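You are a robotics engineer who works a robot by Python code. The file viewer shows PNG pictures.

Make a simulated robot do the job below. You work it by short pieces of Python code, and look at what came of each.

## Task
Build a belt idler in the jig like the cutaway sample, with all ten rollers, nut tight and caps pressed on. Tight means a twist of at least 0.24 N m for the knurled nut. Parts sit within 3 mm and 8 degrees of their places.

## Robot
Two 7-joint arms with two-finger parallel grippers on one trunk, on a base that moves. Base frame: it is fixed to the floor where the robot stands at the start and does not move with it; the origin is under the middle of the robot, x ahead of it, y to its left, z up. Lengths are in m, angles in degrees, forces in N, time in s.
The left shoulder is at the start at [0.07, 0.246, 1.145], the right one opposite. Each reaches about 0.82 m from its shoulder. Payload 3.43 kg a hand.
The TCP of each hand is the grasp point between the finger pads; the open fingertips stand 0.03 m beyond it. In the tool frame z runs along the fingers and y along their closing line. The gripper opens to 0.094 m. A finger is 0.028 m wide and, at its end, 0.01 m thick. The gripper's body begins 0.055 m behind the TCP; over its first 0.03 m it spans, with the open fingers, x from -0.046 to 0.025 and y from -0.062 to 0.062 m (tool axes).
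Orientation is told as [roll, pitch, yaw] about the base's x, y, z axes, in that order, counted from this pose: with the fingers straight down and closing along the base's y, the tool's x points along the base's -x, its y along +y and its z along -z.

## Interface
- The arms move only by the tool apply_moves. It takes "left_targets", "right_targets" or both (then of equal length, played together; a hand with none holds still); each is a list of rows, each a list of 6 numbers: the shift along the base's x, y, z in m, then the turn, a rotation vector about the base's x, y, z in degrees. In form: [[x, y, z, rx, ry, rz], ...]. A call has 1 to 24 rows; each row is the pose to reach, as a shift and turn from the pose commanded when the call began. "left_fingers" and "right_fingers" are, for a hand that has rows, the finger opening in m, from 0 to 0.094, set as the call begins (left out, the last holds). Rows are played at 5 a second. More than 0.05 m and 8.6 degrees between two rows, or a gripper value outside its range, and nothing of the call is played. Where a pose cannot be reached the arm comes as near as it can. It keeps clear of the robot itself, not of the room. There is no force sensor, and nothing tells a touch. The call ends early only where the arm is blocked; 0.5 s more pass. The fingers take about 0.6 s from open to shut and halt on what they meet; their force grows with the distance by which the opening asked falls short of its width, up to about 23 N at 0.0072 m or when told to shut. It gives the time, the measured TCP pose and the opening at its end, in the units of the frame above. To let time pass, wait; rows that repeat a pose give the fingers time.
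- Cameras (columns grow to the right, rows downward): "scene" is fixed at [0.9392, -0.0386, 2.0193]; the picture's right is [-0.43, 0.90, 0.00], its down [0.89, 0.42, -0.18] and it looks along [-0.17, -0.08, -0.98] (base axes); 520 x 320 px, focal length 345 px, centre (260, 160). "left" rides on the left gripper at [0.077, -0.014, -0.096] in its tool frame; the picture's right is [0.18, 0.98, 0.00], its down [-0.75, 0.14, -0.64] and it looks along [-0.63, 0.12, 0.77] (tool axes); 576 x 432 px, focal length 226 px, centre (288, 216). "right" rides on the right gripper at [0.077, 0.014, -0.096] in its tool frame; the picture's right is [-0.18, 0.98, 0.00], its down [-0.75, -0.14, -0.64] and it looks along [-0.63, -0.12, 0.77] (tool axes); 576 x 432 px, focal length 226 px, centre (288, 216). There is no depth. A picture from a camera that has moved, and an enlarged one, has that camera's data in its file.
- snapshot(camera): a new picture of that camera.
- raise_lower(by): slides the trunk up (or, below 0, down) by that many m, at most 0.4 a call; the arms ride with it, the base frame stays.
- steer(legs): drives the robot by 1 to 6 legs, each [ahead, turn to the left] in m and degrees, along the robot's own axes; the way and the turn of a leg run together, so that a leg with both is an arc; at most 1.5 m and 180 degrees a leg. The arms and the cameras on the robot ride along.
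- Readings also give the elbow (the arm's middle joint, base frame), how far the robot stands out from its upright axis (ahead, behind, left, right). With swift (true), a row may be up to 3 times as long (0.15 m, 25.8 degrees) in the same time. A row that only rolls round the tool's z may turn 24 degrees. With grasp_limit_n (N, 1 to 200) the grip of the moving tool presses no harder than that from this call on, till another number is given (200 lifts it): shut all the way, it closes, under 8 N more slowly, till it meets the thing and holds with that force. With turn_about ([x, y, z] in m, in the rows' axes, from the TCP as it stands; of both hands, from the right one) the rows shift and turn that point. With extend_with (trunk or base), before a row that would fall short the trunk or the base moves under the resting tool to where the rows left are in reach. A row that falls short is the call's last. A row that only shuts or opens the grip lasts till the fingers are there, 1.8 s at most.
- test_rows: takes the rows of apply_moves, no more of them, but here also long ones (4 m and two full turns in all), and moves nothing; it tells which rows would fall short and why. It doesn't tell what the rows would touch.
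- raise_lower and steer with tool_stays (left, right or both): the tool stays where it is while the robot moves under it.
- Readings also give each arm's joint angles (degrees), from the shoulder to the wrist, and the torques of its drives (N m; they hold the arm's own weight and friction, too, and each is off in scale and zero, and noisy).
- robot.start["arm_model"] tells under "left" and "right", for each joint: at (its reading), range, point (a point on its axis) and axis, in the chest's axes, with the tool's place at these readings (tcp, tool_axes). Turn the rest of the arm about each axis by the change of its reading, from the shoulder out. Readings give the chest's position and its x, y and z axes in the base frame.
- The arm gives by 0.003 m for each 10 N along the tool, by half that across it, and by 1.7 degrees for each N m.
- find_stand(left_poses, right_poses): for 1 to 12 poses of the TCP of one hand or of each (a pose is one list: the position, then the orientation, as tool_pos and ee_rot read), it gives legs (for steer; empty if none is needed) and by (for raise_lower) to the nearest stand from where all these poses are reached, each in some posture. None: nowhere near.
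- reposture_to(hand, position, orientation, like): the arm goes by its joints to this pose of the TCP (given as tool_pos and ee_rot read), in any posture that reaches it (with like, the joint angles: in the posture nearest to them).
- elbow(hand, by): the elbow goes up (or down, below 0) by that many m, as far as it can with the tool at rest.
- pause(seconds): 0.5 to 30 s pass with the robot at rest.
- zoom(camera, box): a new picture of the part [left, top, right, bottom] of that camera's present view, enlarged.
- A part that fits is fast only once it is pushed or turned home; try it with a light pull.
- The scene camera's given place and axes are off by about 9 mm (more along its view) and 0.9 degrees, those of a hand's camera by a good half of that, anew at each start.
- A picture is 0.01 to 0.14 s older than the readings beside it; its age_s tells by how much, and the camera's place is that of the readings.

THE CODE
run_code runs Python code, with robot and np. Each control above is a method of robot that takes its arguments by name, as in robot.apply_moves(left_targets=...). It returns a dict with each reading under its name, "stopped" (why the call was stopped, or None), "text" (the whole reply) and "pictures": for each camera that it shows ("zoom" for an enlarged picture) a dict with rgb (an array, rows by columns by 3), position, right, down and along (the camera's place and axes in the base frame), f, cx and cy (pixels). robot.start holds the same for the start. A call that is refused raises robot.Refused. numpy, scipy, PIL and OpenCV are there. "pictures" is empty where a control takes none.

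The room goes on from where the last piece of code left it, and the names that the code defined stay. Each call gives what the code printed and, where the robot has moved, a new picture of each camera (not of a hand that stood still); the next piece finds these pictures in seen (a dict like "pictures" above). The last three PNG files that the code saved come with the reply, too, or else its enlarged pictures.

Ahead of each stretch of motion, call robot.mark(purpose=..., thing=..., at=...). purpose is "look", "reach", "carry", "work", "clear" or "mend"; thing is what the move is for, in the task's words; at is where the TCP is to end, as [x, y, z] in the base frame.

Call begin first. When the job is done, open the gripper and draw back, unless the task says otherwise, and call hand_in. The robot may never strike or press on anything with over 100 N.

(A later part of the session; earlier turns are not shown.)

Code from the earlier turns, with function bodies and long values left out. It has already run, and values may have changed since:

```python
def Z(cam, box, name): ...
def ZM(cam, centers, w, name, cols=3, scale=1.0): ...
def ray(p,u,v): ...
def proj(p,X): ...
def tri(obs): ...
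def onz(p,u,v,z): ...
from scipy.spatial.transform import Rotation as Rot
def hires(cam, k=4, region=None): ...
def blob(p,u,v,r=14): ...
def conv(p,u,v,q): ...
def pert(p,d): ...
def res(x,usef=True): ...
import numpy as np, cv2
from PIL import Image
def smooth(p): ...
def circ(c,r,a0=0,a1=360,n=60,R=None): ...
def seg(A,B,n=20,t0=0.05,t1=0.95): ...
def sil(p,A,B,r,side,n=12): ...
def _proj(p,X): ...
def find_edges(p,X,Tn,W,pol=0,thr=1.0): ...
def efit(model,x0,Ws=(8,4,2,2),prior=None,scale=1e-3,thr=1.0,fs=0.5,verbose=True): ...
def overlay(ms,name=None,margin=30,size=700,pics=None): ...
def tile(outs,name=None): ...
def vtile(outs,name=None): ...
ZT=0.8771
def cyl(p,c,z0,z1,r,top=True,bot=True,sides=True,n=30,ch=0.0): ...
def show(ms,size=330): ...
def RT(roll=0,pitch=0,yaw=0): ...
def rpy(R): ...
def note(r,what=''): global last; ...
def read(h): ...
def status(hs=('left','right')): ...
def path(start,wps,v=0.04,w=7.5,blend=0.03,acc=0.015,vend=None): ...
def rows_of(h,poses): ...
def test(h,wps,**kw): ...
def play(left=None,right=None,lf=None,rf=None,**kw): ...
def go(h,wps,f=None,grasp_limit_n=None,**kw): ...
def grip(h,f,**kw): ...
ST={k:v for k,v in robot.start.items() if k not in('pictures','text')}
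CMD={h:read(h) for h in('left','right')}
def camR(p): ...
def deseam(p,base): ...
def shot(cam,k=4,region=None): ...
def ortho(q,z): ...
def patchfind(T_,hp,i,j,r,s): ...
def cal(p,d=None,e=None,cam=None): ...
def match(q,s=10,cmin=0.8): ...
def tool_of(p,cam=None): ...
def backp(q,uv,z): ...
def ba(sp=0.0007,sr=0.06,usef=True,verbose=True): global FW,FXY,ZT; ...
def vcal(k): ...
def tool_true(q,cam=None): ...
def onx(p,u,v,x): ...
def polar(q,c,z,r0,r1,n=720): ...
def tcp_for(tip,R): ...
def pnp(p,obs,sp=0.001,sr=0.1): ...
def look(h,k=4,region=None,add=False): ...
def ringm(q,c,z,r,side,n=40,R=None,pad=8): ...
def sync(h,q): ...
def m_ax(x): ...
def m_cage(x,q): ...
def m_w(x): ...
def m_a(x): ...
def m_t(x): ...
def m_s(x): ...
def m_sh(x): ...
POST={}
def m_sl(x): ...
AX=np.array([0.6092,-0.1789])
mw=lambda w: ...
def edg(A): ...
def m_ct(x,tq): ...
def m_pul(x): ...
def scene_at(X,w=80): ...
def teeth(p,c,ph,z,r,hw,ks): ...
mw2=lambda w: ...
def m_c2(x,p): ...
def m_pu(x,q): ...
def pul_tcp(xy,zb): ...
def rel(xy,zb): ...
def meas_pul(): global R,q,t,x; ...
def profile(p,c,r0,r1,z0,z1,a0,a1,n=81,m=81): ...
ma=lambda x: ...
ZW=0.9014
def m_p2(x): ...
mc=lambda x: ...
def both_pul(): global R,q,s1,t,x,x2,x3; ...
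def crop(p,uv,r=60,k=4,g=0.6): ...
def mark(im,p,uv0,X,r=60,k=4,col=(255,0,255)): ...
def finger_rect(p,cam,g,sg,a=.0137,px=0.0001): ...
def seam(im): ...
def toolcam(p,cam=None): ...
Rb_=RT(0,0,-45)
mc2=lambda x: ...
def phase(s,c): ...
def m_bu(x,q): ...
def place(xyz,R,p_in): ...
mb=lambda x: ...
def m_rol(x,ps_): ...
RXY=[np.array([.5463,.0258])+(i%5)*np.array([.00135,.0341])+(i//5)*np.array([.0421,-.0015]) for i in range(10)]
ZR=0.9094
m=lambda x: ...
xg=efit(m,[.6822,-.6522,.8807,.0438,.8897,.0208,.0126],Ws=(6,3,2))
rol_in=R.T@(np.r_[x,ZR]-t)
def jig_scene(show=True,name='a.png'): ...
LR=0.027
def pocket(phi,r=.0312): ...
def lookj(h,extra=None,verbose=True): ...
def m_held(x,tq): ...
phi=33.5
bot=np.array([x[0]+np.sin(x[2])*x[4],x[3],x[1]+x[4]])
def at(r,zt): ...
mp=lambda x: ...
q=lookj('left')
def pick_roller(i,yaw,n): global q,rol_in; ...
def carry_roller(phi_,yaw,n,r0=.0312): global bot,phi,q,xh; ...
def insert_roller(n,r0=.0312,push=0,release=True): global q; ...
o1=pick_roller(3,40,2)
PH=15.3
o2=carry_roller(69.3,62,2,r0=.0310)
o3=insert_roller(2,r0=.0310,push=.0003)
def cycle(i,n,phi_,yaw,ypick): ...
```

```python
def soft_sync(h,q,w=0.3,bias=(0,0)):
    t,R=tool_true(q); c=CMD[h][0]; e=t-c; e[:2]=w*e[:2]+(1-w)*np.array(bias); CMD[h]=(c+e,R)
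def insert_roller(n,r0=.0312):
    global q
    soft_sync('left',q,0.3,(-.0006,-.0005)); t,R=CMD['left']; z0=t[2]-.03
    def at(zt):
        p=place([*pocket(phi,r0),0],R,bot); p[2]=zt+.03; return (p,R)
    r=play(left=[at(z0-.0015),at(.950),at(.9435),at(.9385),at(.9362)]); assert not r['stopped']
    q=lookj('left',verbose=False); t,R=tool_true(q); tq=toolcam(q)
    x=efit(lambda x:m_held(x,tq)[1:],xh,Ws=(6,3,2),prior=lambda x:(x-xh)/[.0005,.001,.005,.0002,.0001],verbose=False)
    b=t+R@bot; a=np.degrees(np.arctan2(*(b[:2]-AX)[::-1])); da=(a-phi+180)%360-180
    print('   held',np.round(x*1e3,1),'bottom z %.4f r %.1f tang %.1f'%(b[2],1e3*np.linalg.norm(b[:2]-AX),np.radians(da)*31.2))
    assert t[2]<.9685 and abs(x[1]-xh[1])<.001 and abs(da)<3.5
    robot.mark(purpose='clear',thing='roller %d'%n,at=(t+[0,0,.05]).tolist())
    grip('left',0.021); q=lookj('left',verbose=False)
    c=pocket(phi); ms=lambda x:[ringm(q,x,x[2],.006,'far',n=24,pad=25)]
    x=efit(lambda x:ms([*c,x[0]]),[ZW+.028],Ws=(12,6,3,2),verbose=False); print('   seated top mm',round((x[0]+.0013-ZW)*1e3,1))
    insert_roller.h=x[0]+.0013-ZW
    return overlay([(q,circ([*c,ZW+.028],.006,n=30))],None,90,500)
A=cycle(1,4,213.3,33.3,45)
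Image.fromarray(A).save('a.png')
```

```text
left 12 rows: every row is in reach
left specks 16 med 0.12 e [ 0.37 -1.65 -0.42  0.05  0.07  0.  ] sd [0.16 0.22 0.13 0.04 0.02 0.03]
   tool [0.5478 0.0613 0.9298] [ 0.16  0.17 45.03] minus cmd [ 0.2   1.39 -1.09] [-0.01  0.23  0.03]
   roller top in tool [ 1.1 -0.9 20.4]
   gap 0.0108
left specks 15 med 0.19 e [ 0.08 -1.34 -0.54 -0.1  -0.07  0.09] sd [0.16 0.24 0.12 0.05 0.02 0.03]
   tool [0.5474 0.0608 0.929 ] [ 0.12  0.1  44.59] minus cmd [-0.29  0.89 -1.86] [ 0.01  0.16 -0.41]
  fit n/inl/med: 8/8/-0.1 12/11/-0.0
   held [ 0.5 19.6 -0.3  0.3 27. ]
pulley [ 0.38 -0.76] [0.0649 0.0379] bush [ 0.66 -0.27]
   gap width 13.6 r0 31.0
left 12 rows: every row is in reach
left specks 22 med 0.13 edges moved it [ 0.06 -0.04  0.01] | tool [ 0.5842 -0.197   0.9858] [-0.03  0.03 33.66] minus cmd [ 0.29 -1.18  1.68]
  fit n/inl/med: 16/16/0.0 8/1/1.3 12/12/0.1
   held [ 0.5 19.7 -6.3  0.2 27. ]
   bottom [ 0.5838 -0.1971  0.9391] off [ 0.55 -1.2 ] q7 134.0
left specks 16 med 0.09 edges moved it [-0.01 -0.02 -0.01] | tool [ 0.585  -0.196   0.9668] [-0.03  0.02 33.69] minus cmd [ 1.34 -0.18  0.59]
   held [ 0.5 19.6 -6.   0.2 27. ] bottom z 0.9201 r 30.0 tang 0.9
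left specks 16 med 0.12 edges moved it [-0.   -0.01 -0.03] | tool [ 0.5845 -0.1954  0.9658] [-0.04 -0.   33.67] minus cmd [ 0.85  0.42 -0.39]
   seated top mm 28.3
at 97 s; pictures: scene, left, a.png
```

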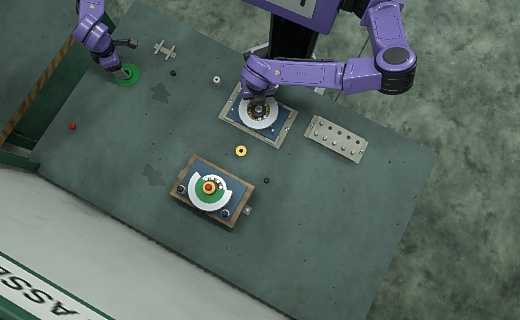

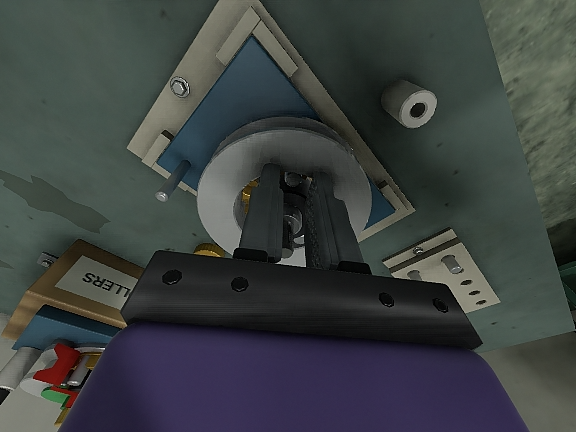

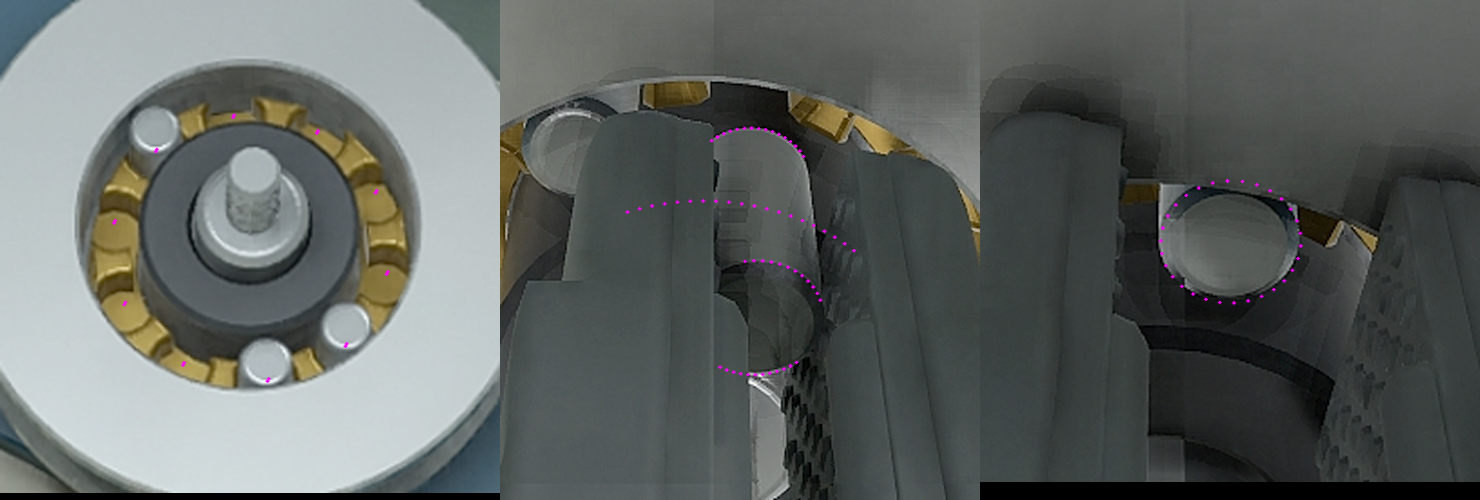

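```python
_ss=soft_sync
def soft_sync(h,q,w=0.3,bias=(0,0)): _ss(h,q,0.5,(-.0002,-.0003))
A=cycle(0,5,177.3,-2.7,12); assert .0265<insert_roller.h<.031
B=cycle(5,6,357.3,-2.7,-2.7)
vtile([A,B],'a.png');
```

```text
left 10 rows: every row is in reach
left specks 9 med 0.15 e [0.38 0.33 0.56 0.03 0.06 0.01] sd [0.28 0.2  0.18 0.05 0.09 0.03]
   tool [0.5466 0.0261 0.9305] [ 0.05 -0.05 12.01] minus cmd [ 0.27  0.35 -0.35] [ 0.06 -0.04  0.01]
   roller top in tool [ 0.4 -0.3 21.1]
   gap 0.0107
left specks 10 med 0.14 e [ 0.26  0.39  0.23  0.01  0.05 -0.  ] sd [0.26 0.18 0.17 0.04 0.08 0.03]
   tool [0.5466 0.0261 0.93  ] [ 0.02 -0.05 12.01] minus cmd [ 0.26  0.34 -0.89] [ 0.03 -0.05  0.01]
  fit n/inl/med: 8/8/-0.0 11/10/-0.1
   held [ 0.2 20.6 -0.3  0.2 27. ]
pulley [ 0.37 -0.74] [0.0649 0.0379] bush [ 0.62 -0.31]
   gap width 13.3 r0 30.6
left 11 rows: every row is in reach
left specks 35 med 0.18 edges moved it [ 0.02 -0.02 -0.01] | tool [ 0.5783 -0.1783  0.9863] [ 0.02 -0.1  -2.89] minus cmd [-0.51 -0.62  1.2 ]
  fit n/inl/med: 16/16/0.0 8/3/1.5 11/10/0.0
   held [ 0.2 20.6 -5.2  0.2 27. ]
   bottom [ 0.5783 -0.1781  0.9387] off [-0.26 -0.62] q7 100.7
left specks 25 med 0.10 edges moved it [ 0.01 -0.01  0.  ] | tool [ 0.5781 -0.1786  0.9665] [ 0.01 -0.07 -2.85] minus cmd [-0.51 -1.    0.31]
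   held [ 0.2 20.7 -5.   0.2 27. ] bottom z 0.9189 r 31.1 tang 1.0
left specks 24 med 0.10 edges moved it [-0.   -0.03 -0.02] | tool [ 0.578  -0.1781  0.9658] [ 0.01 -0.07 -2.86] minus cmd [-0.6  -0.48 -0.42]
   seated top mm 28.2
left 10 rows: every row is in reach
left specks 5 med 0.15 e [ 0.81  0.38  0.6   0.09 -0.04 -0.04] sd [0.27 0.32 0.33 0.06 0.07 0.03]
   tool [0.589  0.0252 0.9319] [-0.06  0.14 -2.89] minus cmd [0.64 0.86 1.01] [-0.06  0.14 -0.19]
   roller top in tool [ 0.5 -0.9 22.5]
   gap 0.0108
left specks 6 med 0.24 e [ 0.64  0.73  0.35  0.   -0.11 -0.04] sd [0.38 0.29 0.33 0.04 0.08 0.04]
   tool [0.589  0.0252 0.9315] [-0.16  0.06 -2.9 ] minus cmd [0.58 0.93 0.63] [-0.16  0.07 -0.2 ]
  fit n/inl/med: 8/8/-0.0 12/10/-0.0
   held [ 0.8 22.1 -0.1  0.4 27. ]
pulley [ 0.36 -0.75] [0.0649 0.0379] bush [ 0.56 -0.28]
   gap width 12.9 r0 31.6
left 11 rows: every row is in reach
left specks 35 med 0.12 edges moved it [ 0.03 -0.02 -0.03] | tool [ 0.6417 -0.1823  0.9863] [-0.09  0.11 -2.79] minus cmd [ 0.19 -1.54 -0.31]
  fit n/inl/med: 16/10/-0.0 8/8/-0.1 12/5/-0.1
   held [  0.8  22.2 -10.1   0.2  27. ]
   bottom [ 0.6412 -0.1822  0.9371] off [ 0.35 -1.8 ] q7 92.4
left specks 26 med 0.17 edges moved it [ 0.08 -0.09 -0.09] | tool [ 0.6414 -0.1803  0.9662] [-0.09  0.11 -2.8 ] minus cmd [-0.03  0.22  0.01]
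   held [ 0.8 22.  -9.8  0.3 27. ] bottom z 0.9170 r 31.6 tang 0.2
left specks 26 med 0.16 edges moved it [ 0.08 -0.05 -0.07] | tool [ 0.6413 -0.1804  0.9656] [-0.08  0.12 -2.36] minus cmd [-0.08  0.09 -0.58]
   seated top mm 27.6
at 114 s; pictures: scene, left, a.png
```

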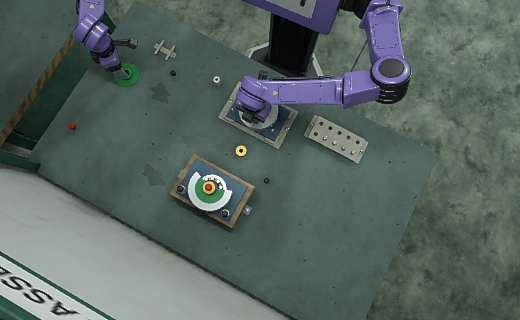

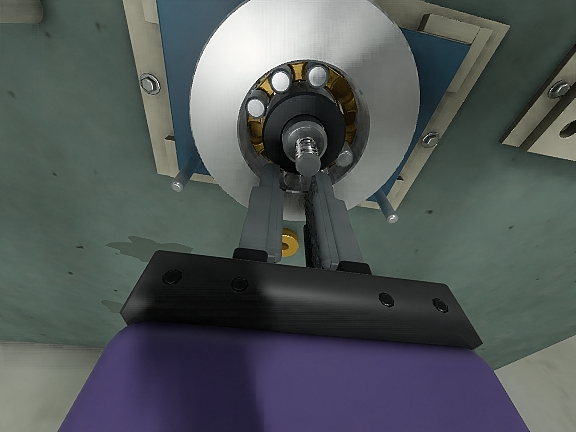

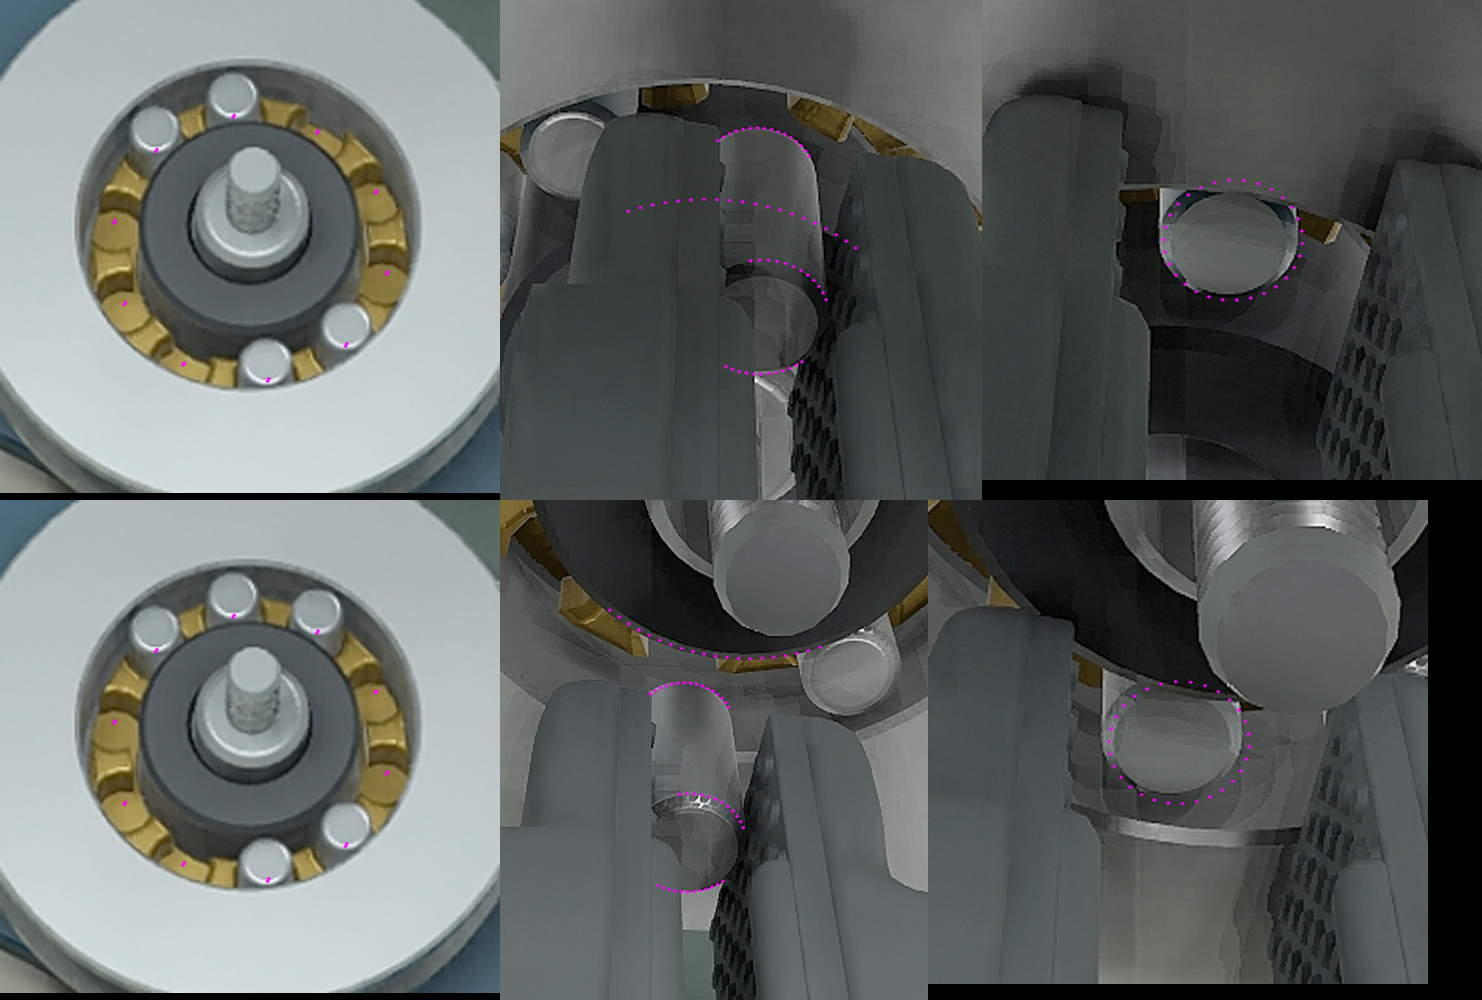

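```python
A=cycle(6,7,321.0,-39,-20); assert .0265<insert_roller.h<.031
B=cycle(7,8,141.0,-39,-39)
vtile([A,B],'a.png');
```

```text
left 11 rows: every row is in reach
left specks 7 med 0.07 e [-0.85 -0.    0.18 -0.1   0.05  0.09] sd [0.26 0.31 0.24 0.08 0.09 0.03]
   tool [0.5902 0.0593 0.9316] [  0.38   0.1  -20.23] minus cmd [0.41 0.92 0.73] [ 0.4  -0.04 -0.23]
   roller top in tool [ 0.  -1.2 22.2]
   gap 0.0107
left specks 6 med 0.11 e [-0.69 -0.26 -0.25 -0.05  0.02  0.11] sd [0.23 0.3  0.23 0.07 0.08 0.03]
   tool [0.5901 0.0587 0.9313] [  0.4    0.11 -20.22] minus cmd [0.35 0.31 0.39] [ 0.41 -0.03 -0.22]
  fit n/inl/med: 8/5/0.7 11/11/0.2
   held [-0.2 21.8  0.8  0.2 27. ]
pulley [ 0.32 -0.76] [0.0649 0.0379] bush [ 0.13 -0.29]
   gap width 13.5 r0 31.7
left 12 rows: every row is in reach
left specks 28 med 0.16 edges moved it [ 0.01 -0.01 -0.03] | tool [ 0.6346 -0.1986  0.9854] [ -0.25  -0.07 -38.9 ] minus cmd [ 1.07  0.23 -0.92]
  fit n/inl/med: 16/16/0.0 9/7/-0.0 12/11/-0.0
   held [-0.2 21.9  5.6  0.1 27. ]
   bottom [ 0.6346 -0.1988  0.9366] off [0.79 0.02] q7 61.2
left specks 24 med 0.15 edges moved it [ 0.01 -0.03 -0.03] | tool [ 0.6334 -0.198   0.967 ] [ -0.23  -0.17 -38.9 ] minus cmd [-0.36  0.59  0.83]
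   held [-0.2 21.6  5.9  0.2 27. ] bottom z 0.9182 r 31.1 tang 0.3
left specks 25 med 0.20 edges moved it [-0.   -0.08 -0.03] | tool [ 0.6333 -0.1979  0.9664] [ -0.21  -0.2  -38.89] minus cmd [-0.51  0.72  0.16]
   seated top mm 28.0
left 12 rows: every row is in reach
left specks 15 med 0.14 e [ 0.26  0.54 -0.65 -0.02  0.04  0.04] sd [0.12 0.25 0.13 0.05 0.03 0.02]
   tool [0.5915 0.0928 0.9321] [ -0.19  -0.02 -38.93] minus cmd [0.39 0.27 1.22] [-0.16  0.1   0.07]
   roller top in tool [ 0.1 -0.4 22.7]
   gap 0.0108
left specks 15 med 0.15 e [ 0.34  0.42 -1.21 -0.   -0.01  0.05] sd [0.12 0.27 0.14 0.05 0.03 0.02]
   tool [0.5915 0.0923 0.9315] [ -0.19  -0.03 -38.92] minus cmd [ 0.39 -0.16  0.59] [-0.17  0.09  0.08]
  fit n/inl/med: 8/3/1.4 12/12/0.0
   held [ 0.4 22.1 -0.1  0.1 27. ]
pulley [ 0.32 -0.76] [0.0649 0.0379] bush [-0.13 -0.12]
   gap width 12.3 r0 30.8
left 12 rows: every row is in reach
left specks 33 med 0.10 edges moved it [ 0.01 -0.03 -0.  ] | tool [ 0.5846 -0.1603  0.9861] [ -0.16  -0.04 -38.91] minus cmd [-0.87 -0.48 -0.51]
  fit n/inl/med: 16/15/0.0 8/5/0.3 12/11/0.1
   held [ 0.3 22.1 -1.1  0.2 27. ]
   bottom [ 0.5845 -0.1601  0.937 ] off [-0.79 -0.62] q7 65.6
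left specks 28 med 0.08 edges moved it [-0.02 -0.06 -0.02] | tool [ 0.5854 -0.1601  0.9665] [ -0.16  -0.07 -38.92] minus cmd [-0.03 -0.42  0.29]
   held [ 0.2 22.2 -1.1  0.1 27. ] bottom z 0.9174 r 30.5 tang 0.4
left specks 28 med 0.11 edges moved it [-0.04 -0.07 -0.03] | tool [ 0.5856 -0.1601  0.9657] [ -0.16  -0.01 -38.91] minus cmd [ 0.16 -0.46 -0.46]
   seated top mm 29.0
at 132 s; pictures: scene, left, a.png
```

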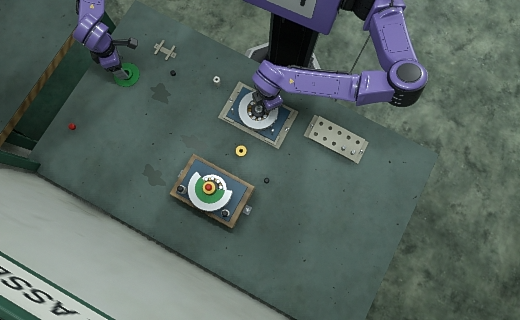

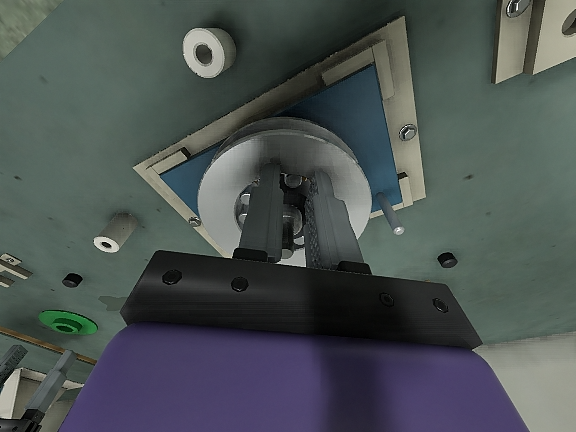

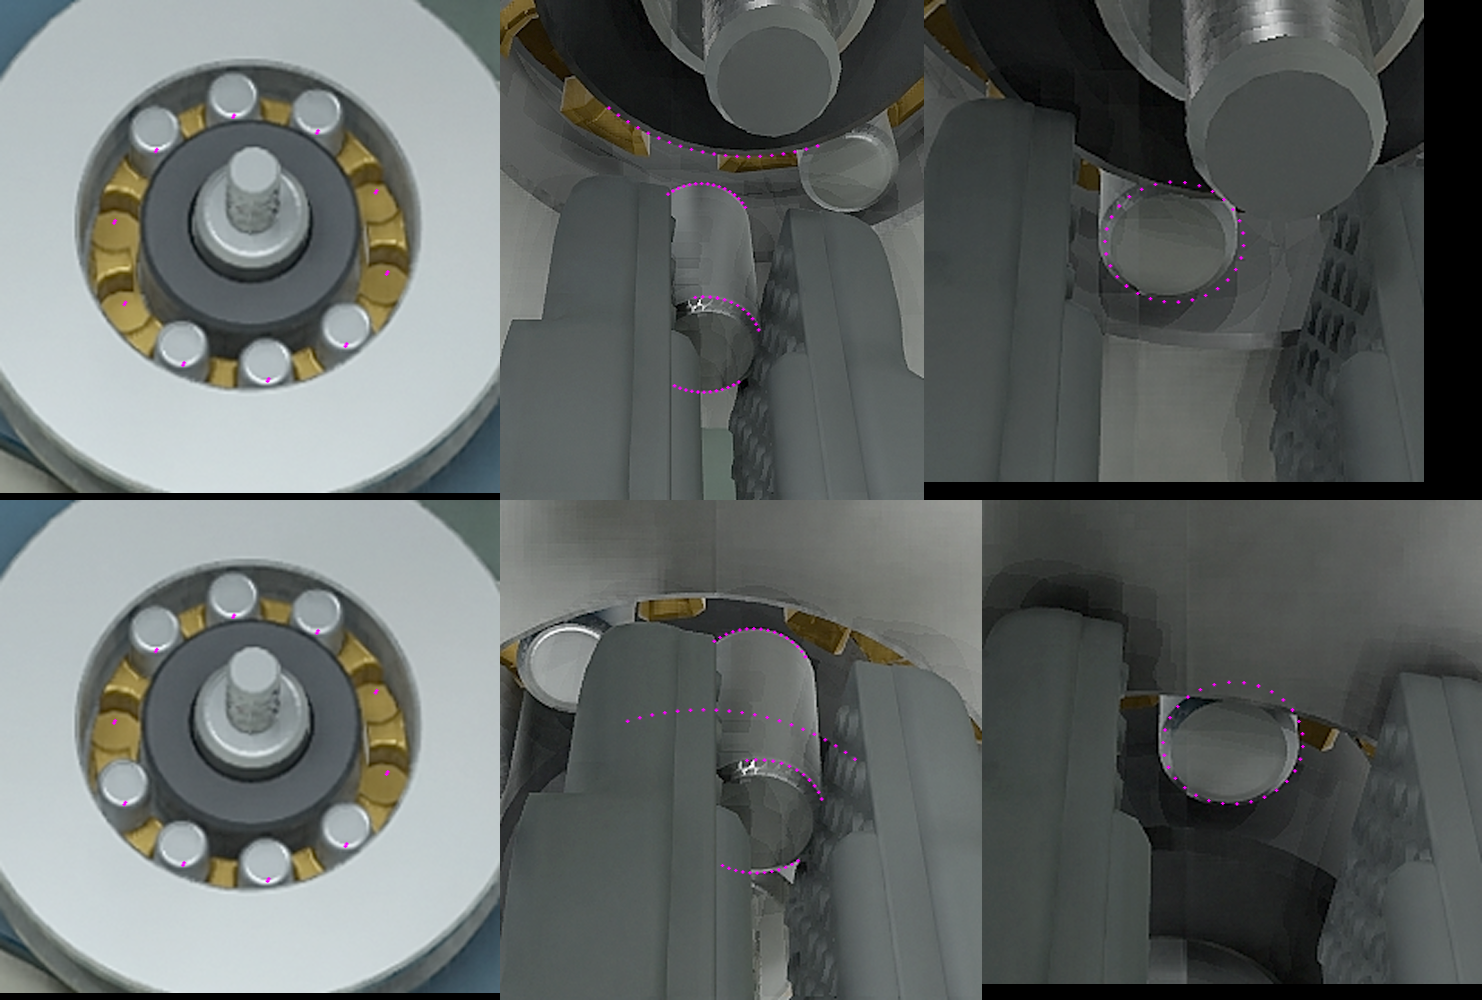

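```python
A=cycle(8,9,105.2,-72,-55); assert .0265<insert_roller.h<.031
B=cycle(9,10,285.0,-72,-72)
vtile([A,B],'a.png');
```

```text
left 12 rows: every row is in reach
left specks 10 med 0.11 e [ 0.67  1.99  0.44 -0.02 -0.01 -0.04] sd [0.18 0.21 0.15 0.04 0.03 0.03]
   tool [0.593  0.1281 0.9315] [  0.23  -0.03 -55.35] minus cmd [0.52 1.48 0.65] [ 0.11 -0.21 -0.35]
   roller top in tool [-0.9 -1.4 22.1]
   gap 0.0106
left specks 10 med 0.07 e [ 0.48  1.72  0.05  0.   -0.05 -0.04] sd [0.18 0.21 0.15 0.04 0.04 0.03]
   tool [0.5925 0.1275 0.9314] [  0.23  -0.04 -55.35] minus cmd [0.02 0.89 0.46] [ 0.1  -0.21 -0.35]
  fit n/inl/med: 9/7/-0.1 12/10/0.1
   held [-1.  21.9  0.   0.2 27. ]
pulley [ 0.33 -0.77] [0.0649 0.0379] bush [ 0.07 -0.31]
   gap width 12.6 r0 30.6
left 12 rows: every row is in reach
left specks 9 med 0.03 edges moved it [-0.01 -0.01  0.  ] | tool [ 0.6001 -0.1484  0.9864] [  0.25  -0.02 -71.86] minus cmd [-0.53  0.11  0.03]
  fit n/inl/med: 16/13/0.2 10/6/0.3 12/12/-0.0
   held [-1.  21.9 -6.   0.1 27. ]
   bottom [ 0.6008 -0.1494  0.9375] off [-0.38 -0.04] q7 32.6
left specks 7 med 0.08 edges moved it [-0.06 -0.08  0.04] | tool [ 0.5999 -0.1484  0.9671] [  0.29  -0.03 -71.84] minus cmd [-0.61 -0.05  0.91]
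   held [-1.  21.9 -5.6  0.2 27. ] bottom z 0.9182 r 30.7 tang 0.6
left specks 7 med 0.10 edges moved it [-0.15 -0.08  0.04] | tool [ 0.5999 -0.1485  0.967 ] [  0.3   -0.04 -71.84] minus cmd [-0.62 -0.12  0.75]
   seated top mm 29.5
left 12 rows: every row is in reach
left specks 8 med 0.10 e [ 0.78  1.17  1.93  0.    0.05 -0.05] sd [0.14 0.15 0.12 0.03 0.02 0.02]
   tool [0.5951 0.1618 0.9311] [ -0.19   0.32 -71.77] minus cmd [1.33 1.14 0.24] [0.25 0.28 0.23]
   roller top in tool [-0.8 -1.5 21.7]
   gap 0.0106
left specks 8 med 0.14 e [ 2.49  1.7   0.1   0.07 -0.06  0.09] sd [0.14 0.17 0.12 0.03 0.02 0.02]
   tool [0.5943 0.1618 0.9308] [ -0.18   0.3  -72.22] minus cmd [ 0.51  1.05 -0.15] [ 0.23  0.27 -0.22]
  fit n/inl/med: 7/6/0.3 12/9/0.2
   held [-1.3 21.3  0.4  0.2 27. ]
pulley [ 0.3  -0.75] [0.0649 0.0379] bush [ 0.07 -0.31]
   gap width 13.6 r0 31.7
left 15 rows: every row is in reach
left specks 10 med 0.09 edges moved it [ 0.1  -0.04 -0.06] | tool [ 0.6171 -0.2101  0.9846] [ -0.05  -0.09 -71.76] minus cmd [ 0.28 -1.69 -1.18]
  fit n/inl/med: 16/16/0.1 7/4/0.8 12/12/0.1
   held [-1.5 21.3 -5.6  0.2 27. ]
   bottom [ 0.6178 -0.2117  0.9363] off [ 0.41 -2.16] q7 34.3
left specks 11 med 0.14 edges moved it [ 0.11 -0.01 -0.02] | tool [ 0.6168 -0.2092  0.9666] [ -0.03  -0.1  -71.74] minus cmd [ 0.08 -1.27  0.42]
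   held [-1.6 21.4 -5.3  0.2 27. ] bottom z 0.9183 r 33.0 tang -0.2
left specks 9 med 0.16 edges moved it [ 0.17  0.01 -0.02] | tool [ 0.6167 -0.2087  0.9664] [ -0.03  -0.1  -71.76] minus cmd [ 0.01 -0.79  0.23]
   seated top mm 28.8
at 152 s; pictures: scene, left, a.png
```

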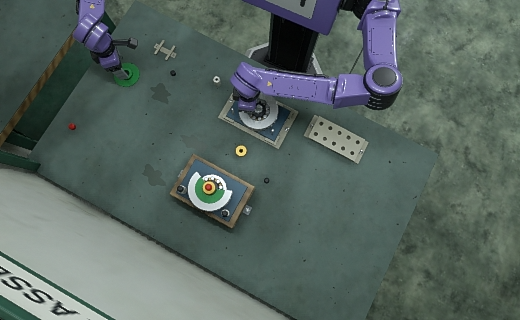

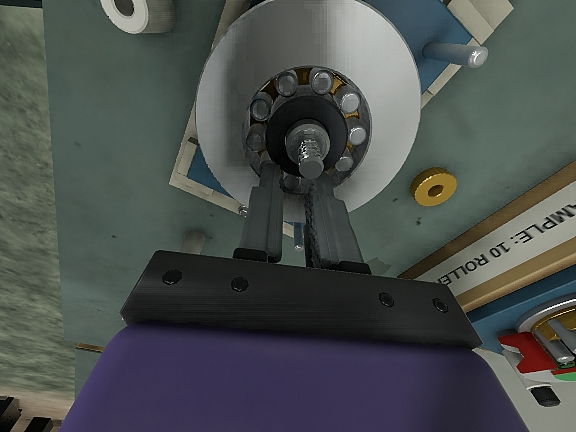

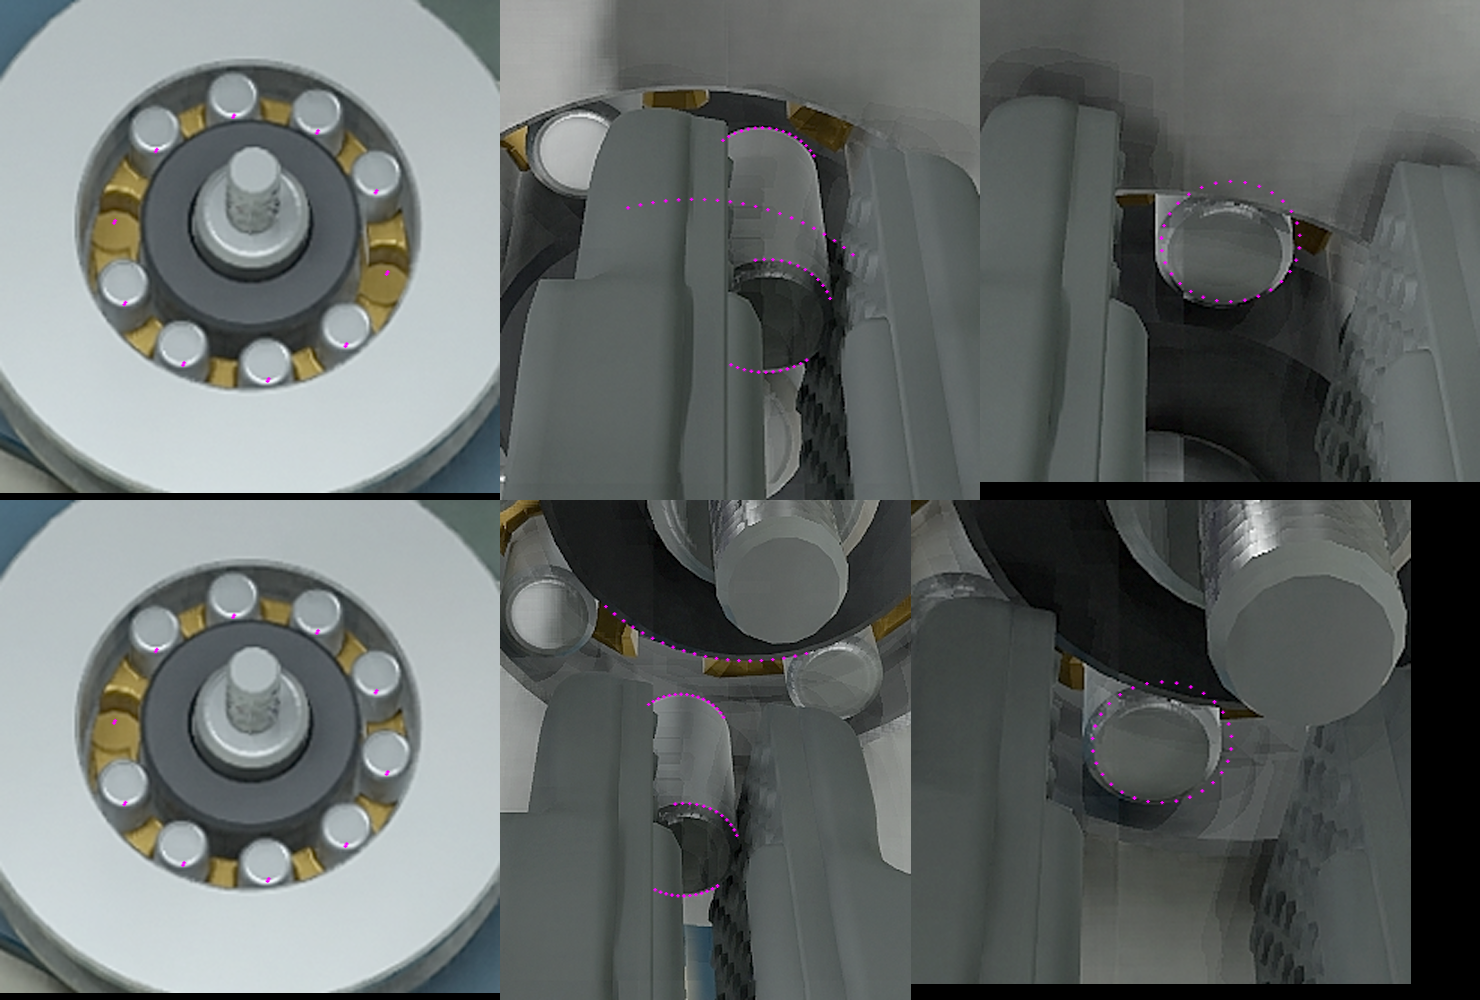

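```python
qr=look('right'); 
m=lambda x: [(qr,circ([x[0],x[1],.8808],.0438,-20,290)),(qr,circ([x[0],x[1],.8897],.0209)),(qr,circ([x[0],x[1],.8897],.0128))]
x=efit(m,xg[:2],Ws=(8,4,2));print('cover',x)
sync('right',qr); sync('left',q); t,R=CMD['left']
wl=[([t[0],t[1],1.03],R),([.68,.01,1.03],RT(0,0,-60))]
gc=np.array([x[0],x[1],.8808+.0022+.03])
if 'every row' in test('left',wl,blend=.025):
    robot.mark(purpose='reach',thing='green cover (right hand); the left hand clears the jig',at=gc.tolist())
    pl_=path(CMD['left'],wl,blend=.025,acc=.012,vend=.01); pr_=path(CMD['right'],[(gc,Rb_)],v=.01,acc=.004,vend=.003)
    play(left=pl_,right=[CMD['right']]*(len(pl_)-len(pr_))+pr_,lf=.052,rf=.056)
    grip('right',0.0); status()
    q=look('right'); t,R=tool_true(q)
    def m_cv(x,q):
        Rk=Rot.from_rotvec([x[3],x[4],0]).as_matrix(); c=x[:3]; up=Rk[:,2]; w=Rk.T@(q['position']-c); a=np.degrees(np.arctan2(w[1],w[0]))
        return [(q,circ(c+.0026*up,.0438,a-65,a+65,40,Rk)),(q,circ(c+.0026*up,.0438,a+160,a+200,16,Rk)),(q,circ(c+.0115*up,.0128,n=40,R=Rk)),(q,circ(c+.0115*up,.0209,a-60,a+60,20,Rk))]
    x=efit(lambda x:m_cv(x,q),[*x[:2],ZT,0,0],Ws=(8,4,2),thr=.5,prior=lambda x:x[3:]/.02);print(x[:3],np.degrees(x[3:]),R.T@(x[:3]-t))
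    cv_in=R.T@(x[:3]-t); cvx=x.copy(); q_cv=q
    ql=lookj('left'); s1,PUL,BUS=jig_scene(show=False)
    tops=[]; ms=[]
    for k in range(10):
        c=pocket(PH+18+36*k); mm=lambda y:[(s1,circ(y[:3],.0047,n=24)),(ql,circ(y[:3],.0047,n=24))]
        y=efit(mm,[*c,ZW+.0293],Ws=(4,3,2),verbose=False); tops.append([round(1e3*np.linalg.norm(y[:2]-AX),1),round((y[2]-ZW)*1e3,1)]); ms+=mm(y)
    print('rollers r, top',np.array(tops).T)
    tile([overlay(m_cv(x,q),None,30,550),overlay(ms,None,40,650)],'a.png')
```

```text
right specks 14 med 0.12 e [0.88 0.11 0.76 0.04 0.02 0.  ] sd [0.14 0.24 0.09 0.07 0.02 0.02]
   tool [ 0.6804 -0.6543  0.9547] [ -0.23  -0.08 -44.95] minus cmd [-1.53 -2.07 -0.49] [-0.21  0.11  0.05]
  fit n/inl/med: 57/50/0.5 60/55/0.3 60/58/-0.1
cover [ 0.6819 -0.6521]
left 9 rows: every row is in reach
left pos [0.6781 0.0107 1.0291] rot [0.2, -0.1, -60.0] gap 0.0516 | read-cmd mm [-1.9  0.7 -0.9] deg [ 0.01 -0.22  0.  ]
   q [108.8, 53.8, 78.6, 100.0, -42.0, -112.1, 20.0] tq [13.57, -1.18, 9.53, -1.12, -0.06, 0.1, -0.09] elbow [0.4164, 0.2216, 1.2009]
right pos [ 0.6803 -0.6502  0.9135] rot [0.1, -0.1, -44.8] gap 0.0412 | read-cmd mm [-1.6  1.9  0.5] deg [ 0.   -0.14  0.2 ]
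   q [128.1, 67.1, 36.4, 97.6, 77.8, 84.2, -135.9] tq [10.79, -5.9, 6.88, -1.46, 0.02, -0.04, -0.06] elbow [0.3742, -0.7488, 1.2072]
   clock 156.3 chest [0.1743, -0.2514, 1.1434] base [0.1749, -0.249, 1.8]
right specks 9 med 0.15 e [-0.26 -0.19 -1.39  0.02  0.01 -0.17] sd [0.12 0.19 0.13 0.06 0.02 0.03]
   tool [ 0.6822 -0.6505  0.9126] [  0.05  -0.21 -44.94] minus cmd [ 0.24  1.65 -0.42] [-0.11 -0.18  0.06]
  fit n/inl/med: 40/39/0.1 16/16/0.1 40/39/-0.3 20/20/-0.1
[ 0.6828 -0.6511  0.8786] [-0.0378 -0.0128] [-0.0007 -0.      0.034 ]
  fit n/inl/med: 8/8/-0.2 8/8/0.5 0/0/0.0 3/2/-0.8 16/16/0.1 6/6/-0.8 6/4/0.0
left specks 46 med 0.12 edges moved it [-0.02 -0.01  0.01] | tool [0.6814 0.0119 1.0289] [  0.2   -0.15 -60.11] minus cmd [ 1.4   1.95 -1.1 ]
pulley [ 0.32 -0.75] [0.0649 0.0379] bush [ 0.08 -0.33]
rollers r, top [[31.  30.2 30.6 31.2 31.6 31.4 31.5 31.4 31.1 30.5]
 [29.7 28.8 29.3 29.1 29.2 29.3 29.1 29.2 29.3 29.6]]
at 156 s; pictures: scene, right, left, a.png
```

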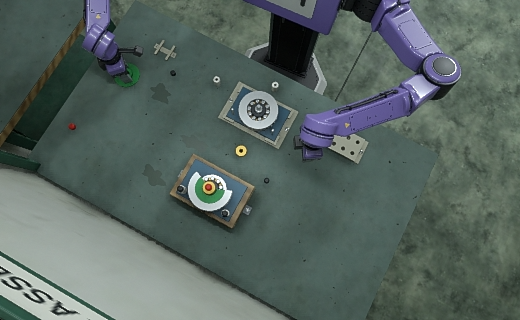

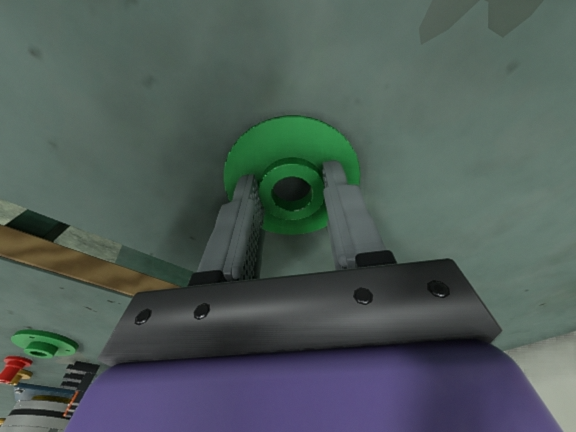

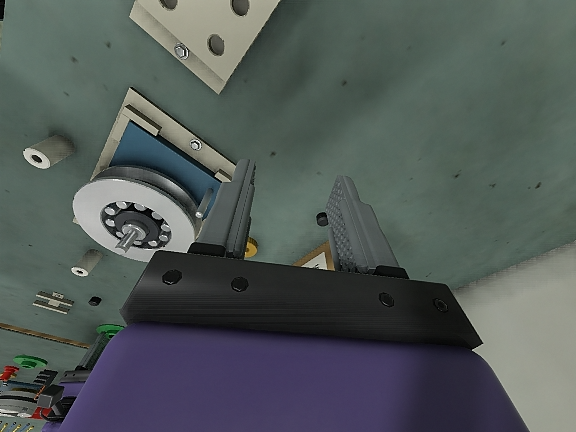

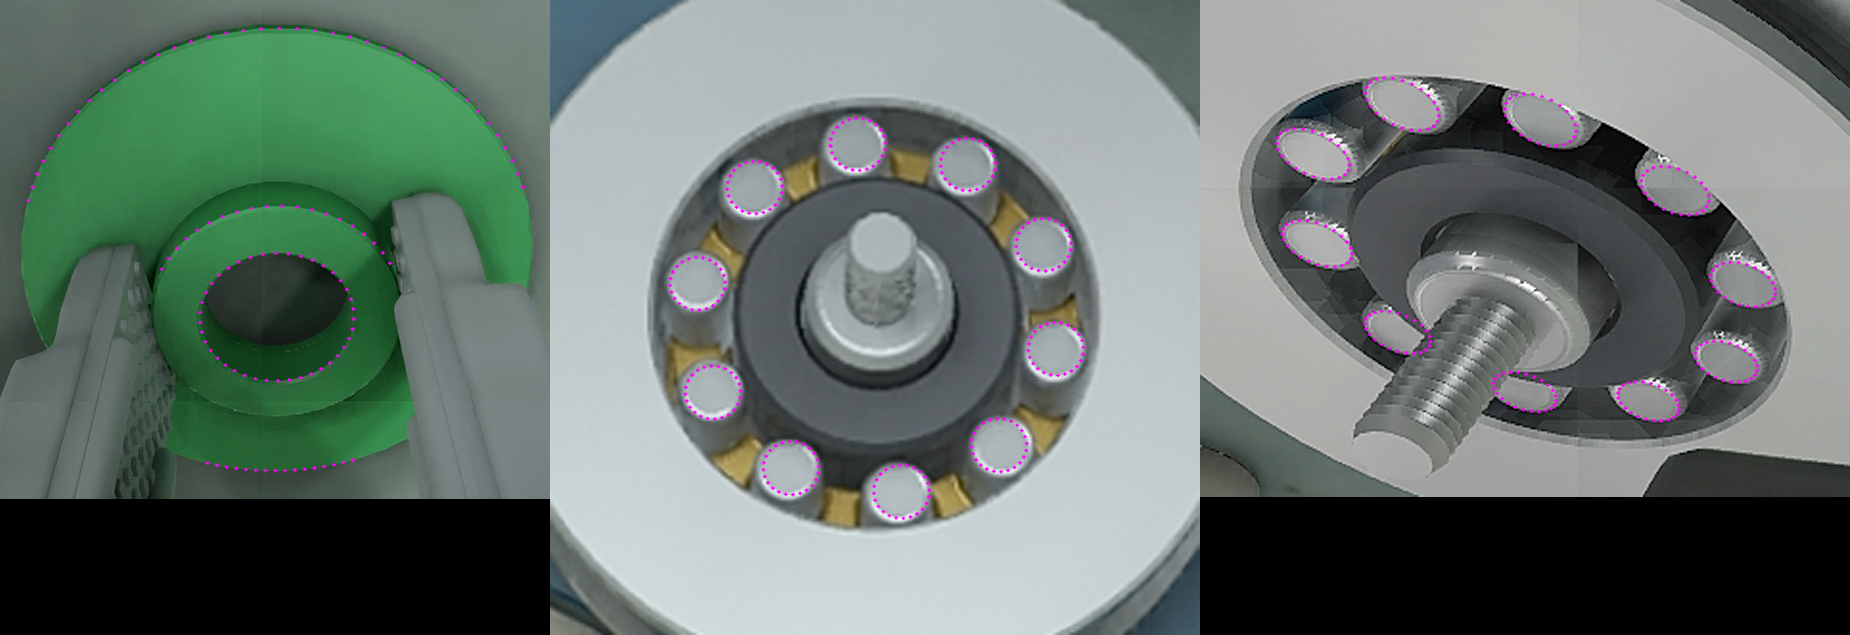

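```python
mb=lambda x:[(s1,circ([*x[:2],x[2]+.0014],.0234,-60,110)),(s1,circ(x[:3],.0247,150,260)),ringm(ql,x,x[2],.0247,'near',pad=20),ringm(ql,x,x[2],.0247,'far',pad=10)]
y=efit(mb,[*BUS,ZW+.0318],Ws=(4,2),thr=.5); print('bush',(y[:2]-AX)*1e3,(y[2]-ZW)*1e3)
mp=lambda x:[(s1,circ(x[:3],.0649,120,290)),(s1,circ(x[:3],.0378,-50,100)),ringm(ql,x,x[2],.0649,'far',pad=20),ringm(ql,x,x[2],.0378,'near',pad=10)]
y=efit(mp,[*PUL,ZW+.0302],Ws=(4,2),thr=.5); print('pulley',(y[:2]-AX)*1e3,(y[2]-ZW)*1e3)
sync('right',q_cv); t,R=CMD['right']; Rq=R
wr=[(t+[-.01,.02,.11],Rq),(place([*AX,.992],Rq,cv_in),Rq),(place([*AX,.948],Rq,cv_in),Rq)]
if 'every row' in test('right',wr,blend=.016):
    robot.mark(purpose='carry',thing='green cover',at=place([*AX,.9345],Rq,cv_in).tolist())
    go('right',wr,blend=.016,acc=.01,vend=.005); status(['right'])
    q=lookj('right',extra=lambda q:[(q,circ([*AX,.9693],.0049,n=24))]+[(q,sil(q,[*POST['P'][:2],.922],[*POST['P'][:2],.940],.00395,sd,8)) for sd in(-1,1)]); t,R=tool_true(q); c0=t+R@cv_in
    x=efit(lambda x:m_cv(x,q),[*c0,0,0],Ws=(8,4,2),thr=.5,prior=lambda x:x[3:]/.02);print(x[:3],np.degrees(x[3:]),R.T@(x[:3]-t),'off',(x[:2]-AX)*1e3)
    overlay(m_cv(x,q)+q['model'][:1],'a.png',40,700);
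```

```text
fit n/inl/med: 60/58/-0.1 60/58/-0.1 40/39/0.1 40/33/0.2
bush [ 0.0054 -0.3582] 31.35242842063546
  fit n/inl/med: 60/55/-0.1 60/60/0.3 30/26/0.0 40/30/-0.0
pulley [ 0.6336 -0.5382] 31.480672058285307
right 17 rows: every row is in reach
right pos [ 0.6085 -0.1795  0.982 ] rot [0.1, -0.1, -44.8] gap 0.0412 | read-cmd mm [-0.1 -1.2  0. ] deg [0.11 0.04 0.14]
   q [116.7, 6.0, 67.6, 92.6, 92.4, 84.9, -81.0] tq [14.86, 3.07, 6.72, -3.48, -0.17, -0.01, 0.0] elbow [0.5176, -0.4898, 1.2663]
   clock 161.0 chest [0.1748, -0.2514, 1.1434] base [0.1749, -0.249, 1.8]
  fit n/inl/med: 19/15/0.3 8/8/-0.3 7/5/0.3
right specks 14 med 0.15 edges moved it [-0.11  0.12  0.01] | tool [ 0.6096 -0.1793  0.9818] [ -0.01  -0.2  -44.94] minus cmd [ 1.   -0.96 -0.22]
  fit n/inl/med: 40/32/0.1 16/16/-0.0 40/38/-0.1 20/19/0.1
[ 0.6102 -0.1799  0.9479] [0.0705 0.14  ] [-0.0007 -0.      0.0339] off [ 0.9925 -0.9919]
at 161 s; pictures: scene, right, a.png
```

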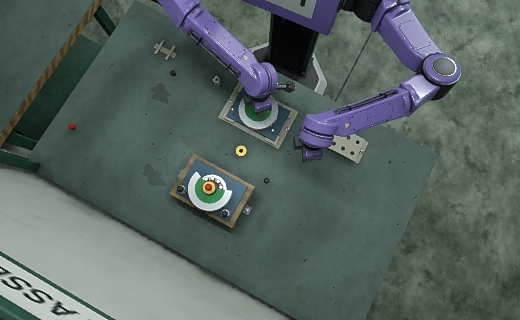

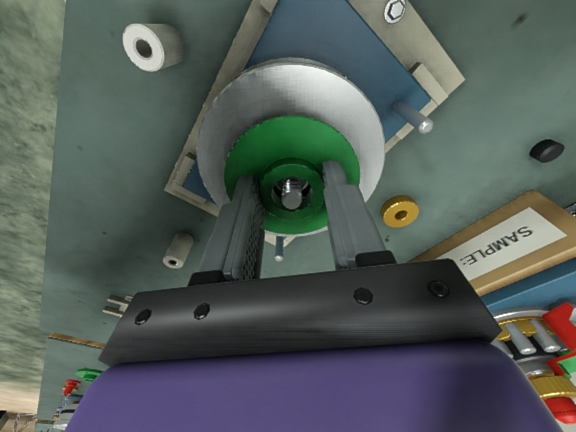

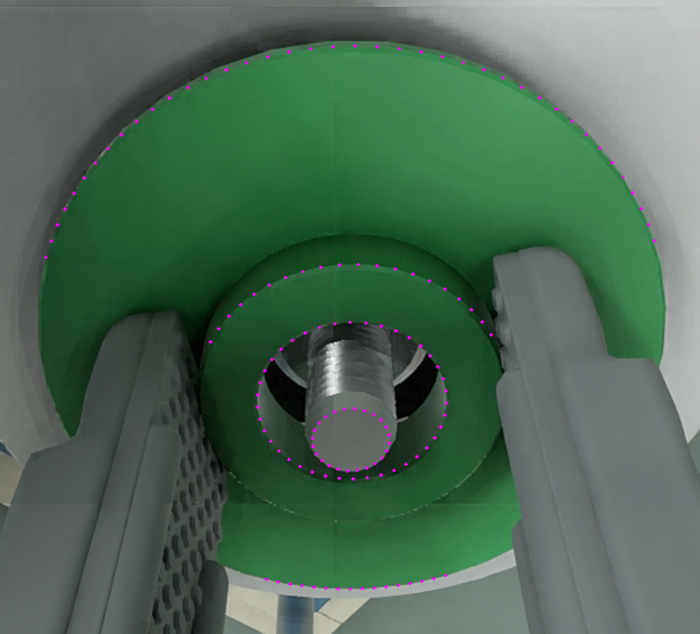

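```python
_ss('right',q,0.75,(0,0)); R=CMD['right'][1]
play(right=[(place([*AX,z],R,cv_in),R) for z in (.947,.9445,.9415,.9385,.936,.9342)]); status(['right'])
exr=lambda q:[(q,circ([*AX,.9693],.0049,n=24))]+[(q,sil(q,[*POST['P'][:2],.922],[*POST['P'][:2],.940],.00395,sd,8)) for sd in(-1,1)]
q=lookj('right',extra=exr); t,R=tool_true(q); c0=t+R@cv_in
x=efit(lambda x:m_cv(x,q),[*c0,0,0],Ws=(8,4,2),thr=.5,prior=lambda x:x[3:]/.02);print(x[:3],np.degrees(x[3:]),R.T@(x[:3]-t),'off',(x[:2]-AX)*1e3)
if x[2]<.936:
    robot.mark(purpose='clear',thing='green cover',at=(t+[0,0,.06]).tolist())
    grip('right',0.054)
    q=lookj('right',extra=exr)
    x=efit(lambda x:m_cv(x,q),[*AX,.9343,0,0],Ws=(8,4,2),thr=.5,prior=lambda x:x[3:]/.02);print(x[:3],np.degrees(x[3:]),'off',(x[:2]-AX)*1e3)
overlay(m_cv(x,q)+q['model'][:1],'a.png',40,600);
```

```text
right pos [ 0.6065 -0.1779  0.9689] rot [0.1, -0.2, -44.8] gap 0.0412 | read-cmd mm [-2.1  0.4  0.7] deg [ 0.08 -0.08  0.14]
   q [115.4, 5.5, 67.0, 92.7, 91.7, 83.5, -80.0] tq [14.59, 3.29, 6.96, -3.5, -0.3, -0.2, 0.02] elbow [0.5172, -0.4867, 1.2565]
   clock 162.4 chest [0.1746, -0.2514, 1.1434] base [0.1749, -0.249, 1.8]
  fit n/inl/med: 22/21/0.4 8/8/-0.7 8/6/0.1
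right specks 13 med 0.11 edges moved it [-0.05 -0.03 -0.07] | tool [ 0.6088 -0.178   0.969 ] [  0.01  -0.23 -44.93] minus cmd [0.16 0.24 0.82]
  fit n/inl/med: 40/35/0.1 16/16/0.1 37/27/-0.4 20/20/-0.0
[ 0.6094 -0.1787  0.935 ] [0.0618 0.0544] [-0.0008 -0.      0.0339] off [0.2189 0.2232]
  fit n/inl/med: 24/22/0.4 8/8/-0.4 8/5/0.4
right specks 10 med 0.15 edges moved it [-0.07 -0.02 -0.09] | tool [ 0.6088 -0.1781  0.9685] [  0.02  -0.18 -44.93] minus cmd [0.16 0.18 0.28]
  fit n/inl/med: 40/36/0.1 16/16/-0.0 38/33/-0.2 20/20/-0.1
[ 0.6089 -0.1788  0.9346] [0.1288 0.0039] off [-0.2914  0.1314]
at 163 s; pictures: scene, right, a.png
```

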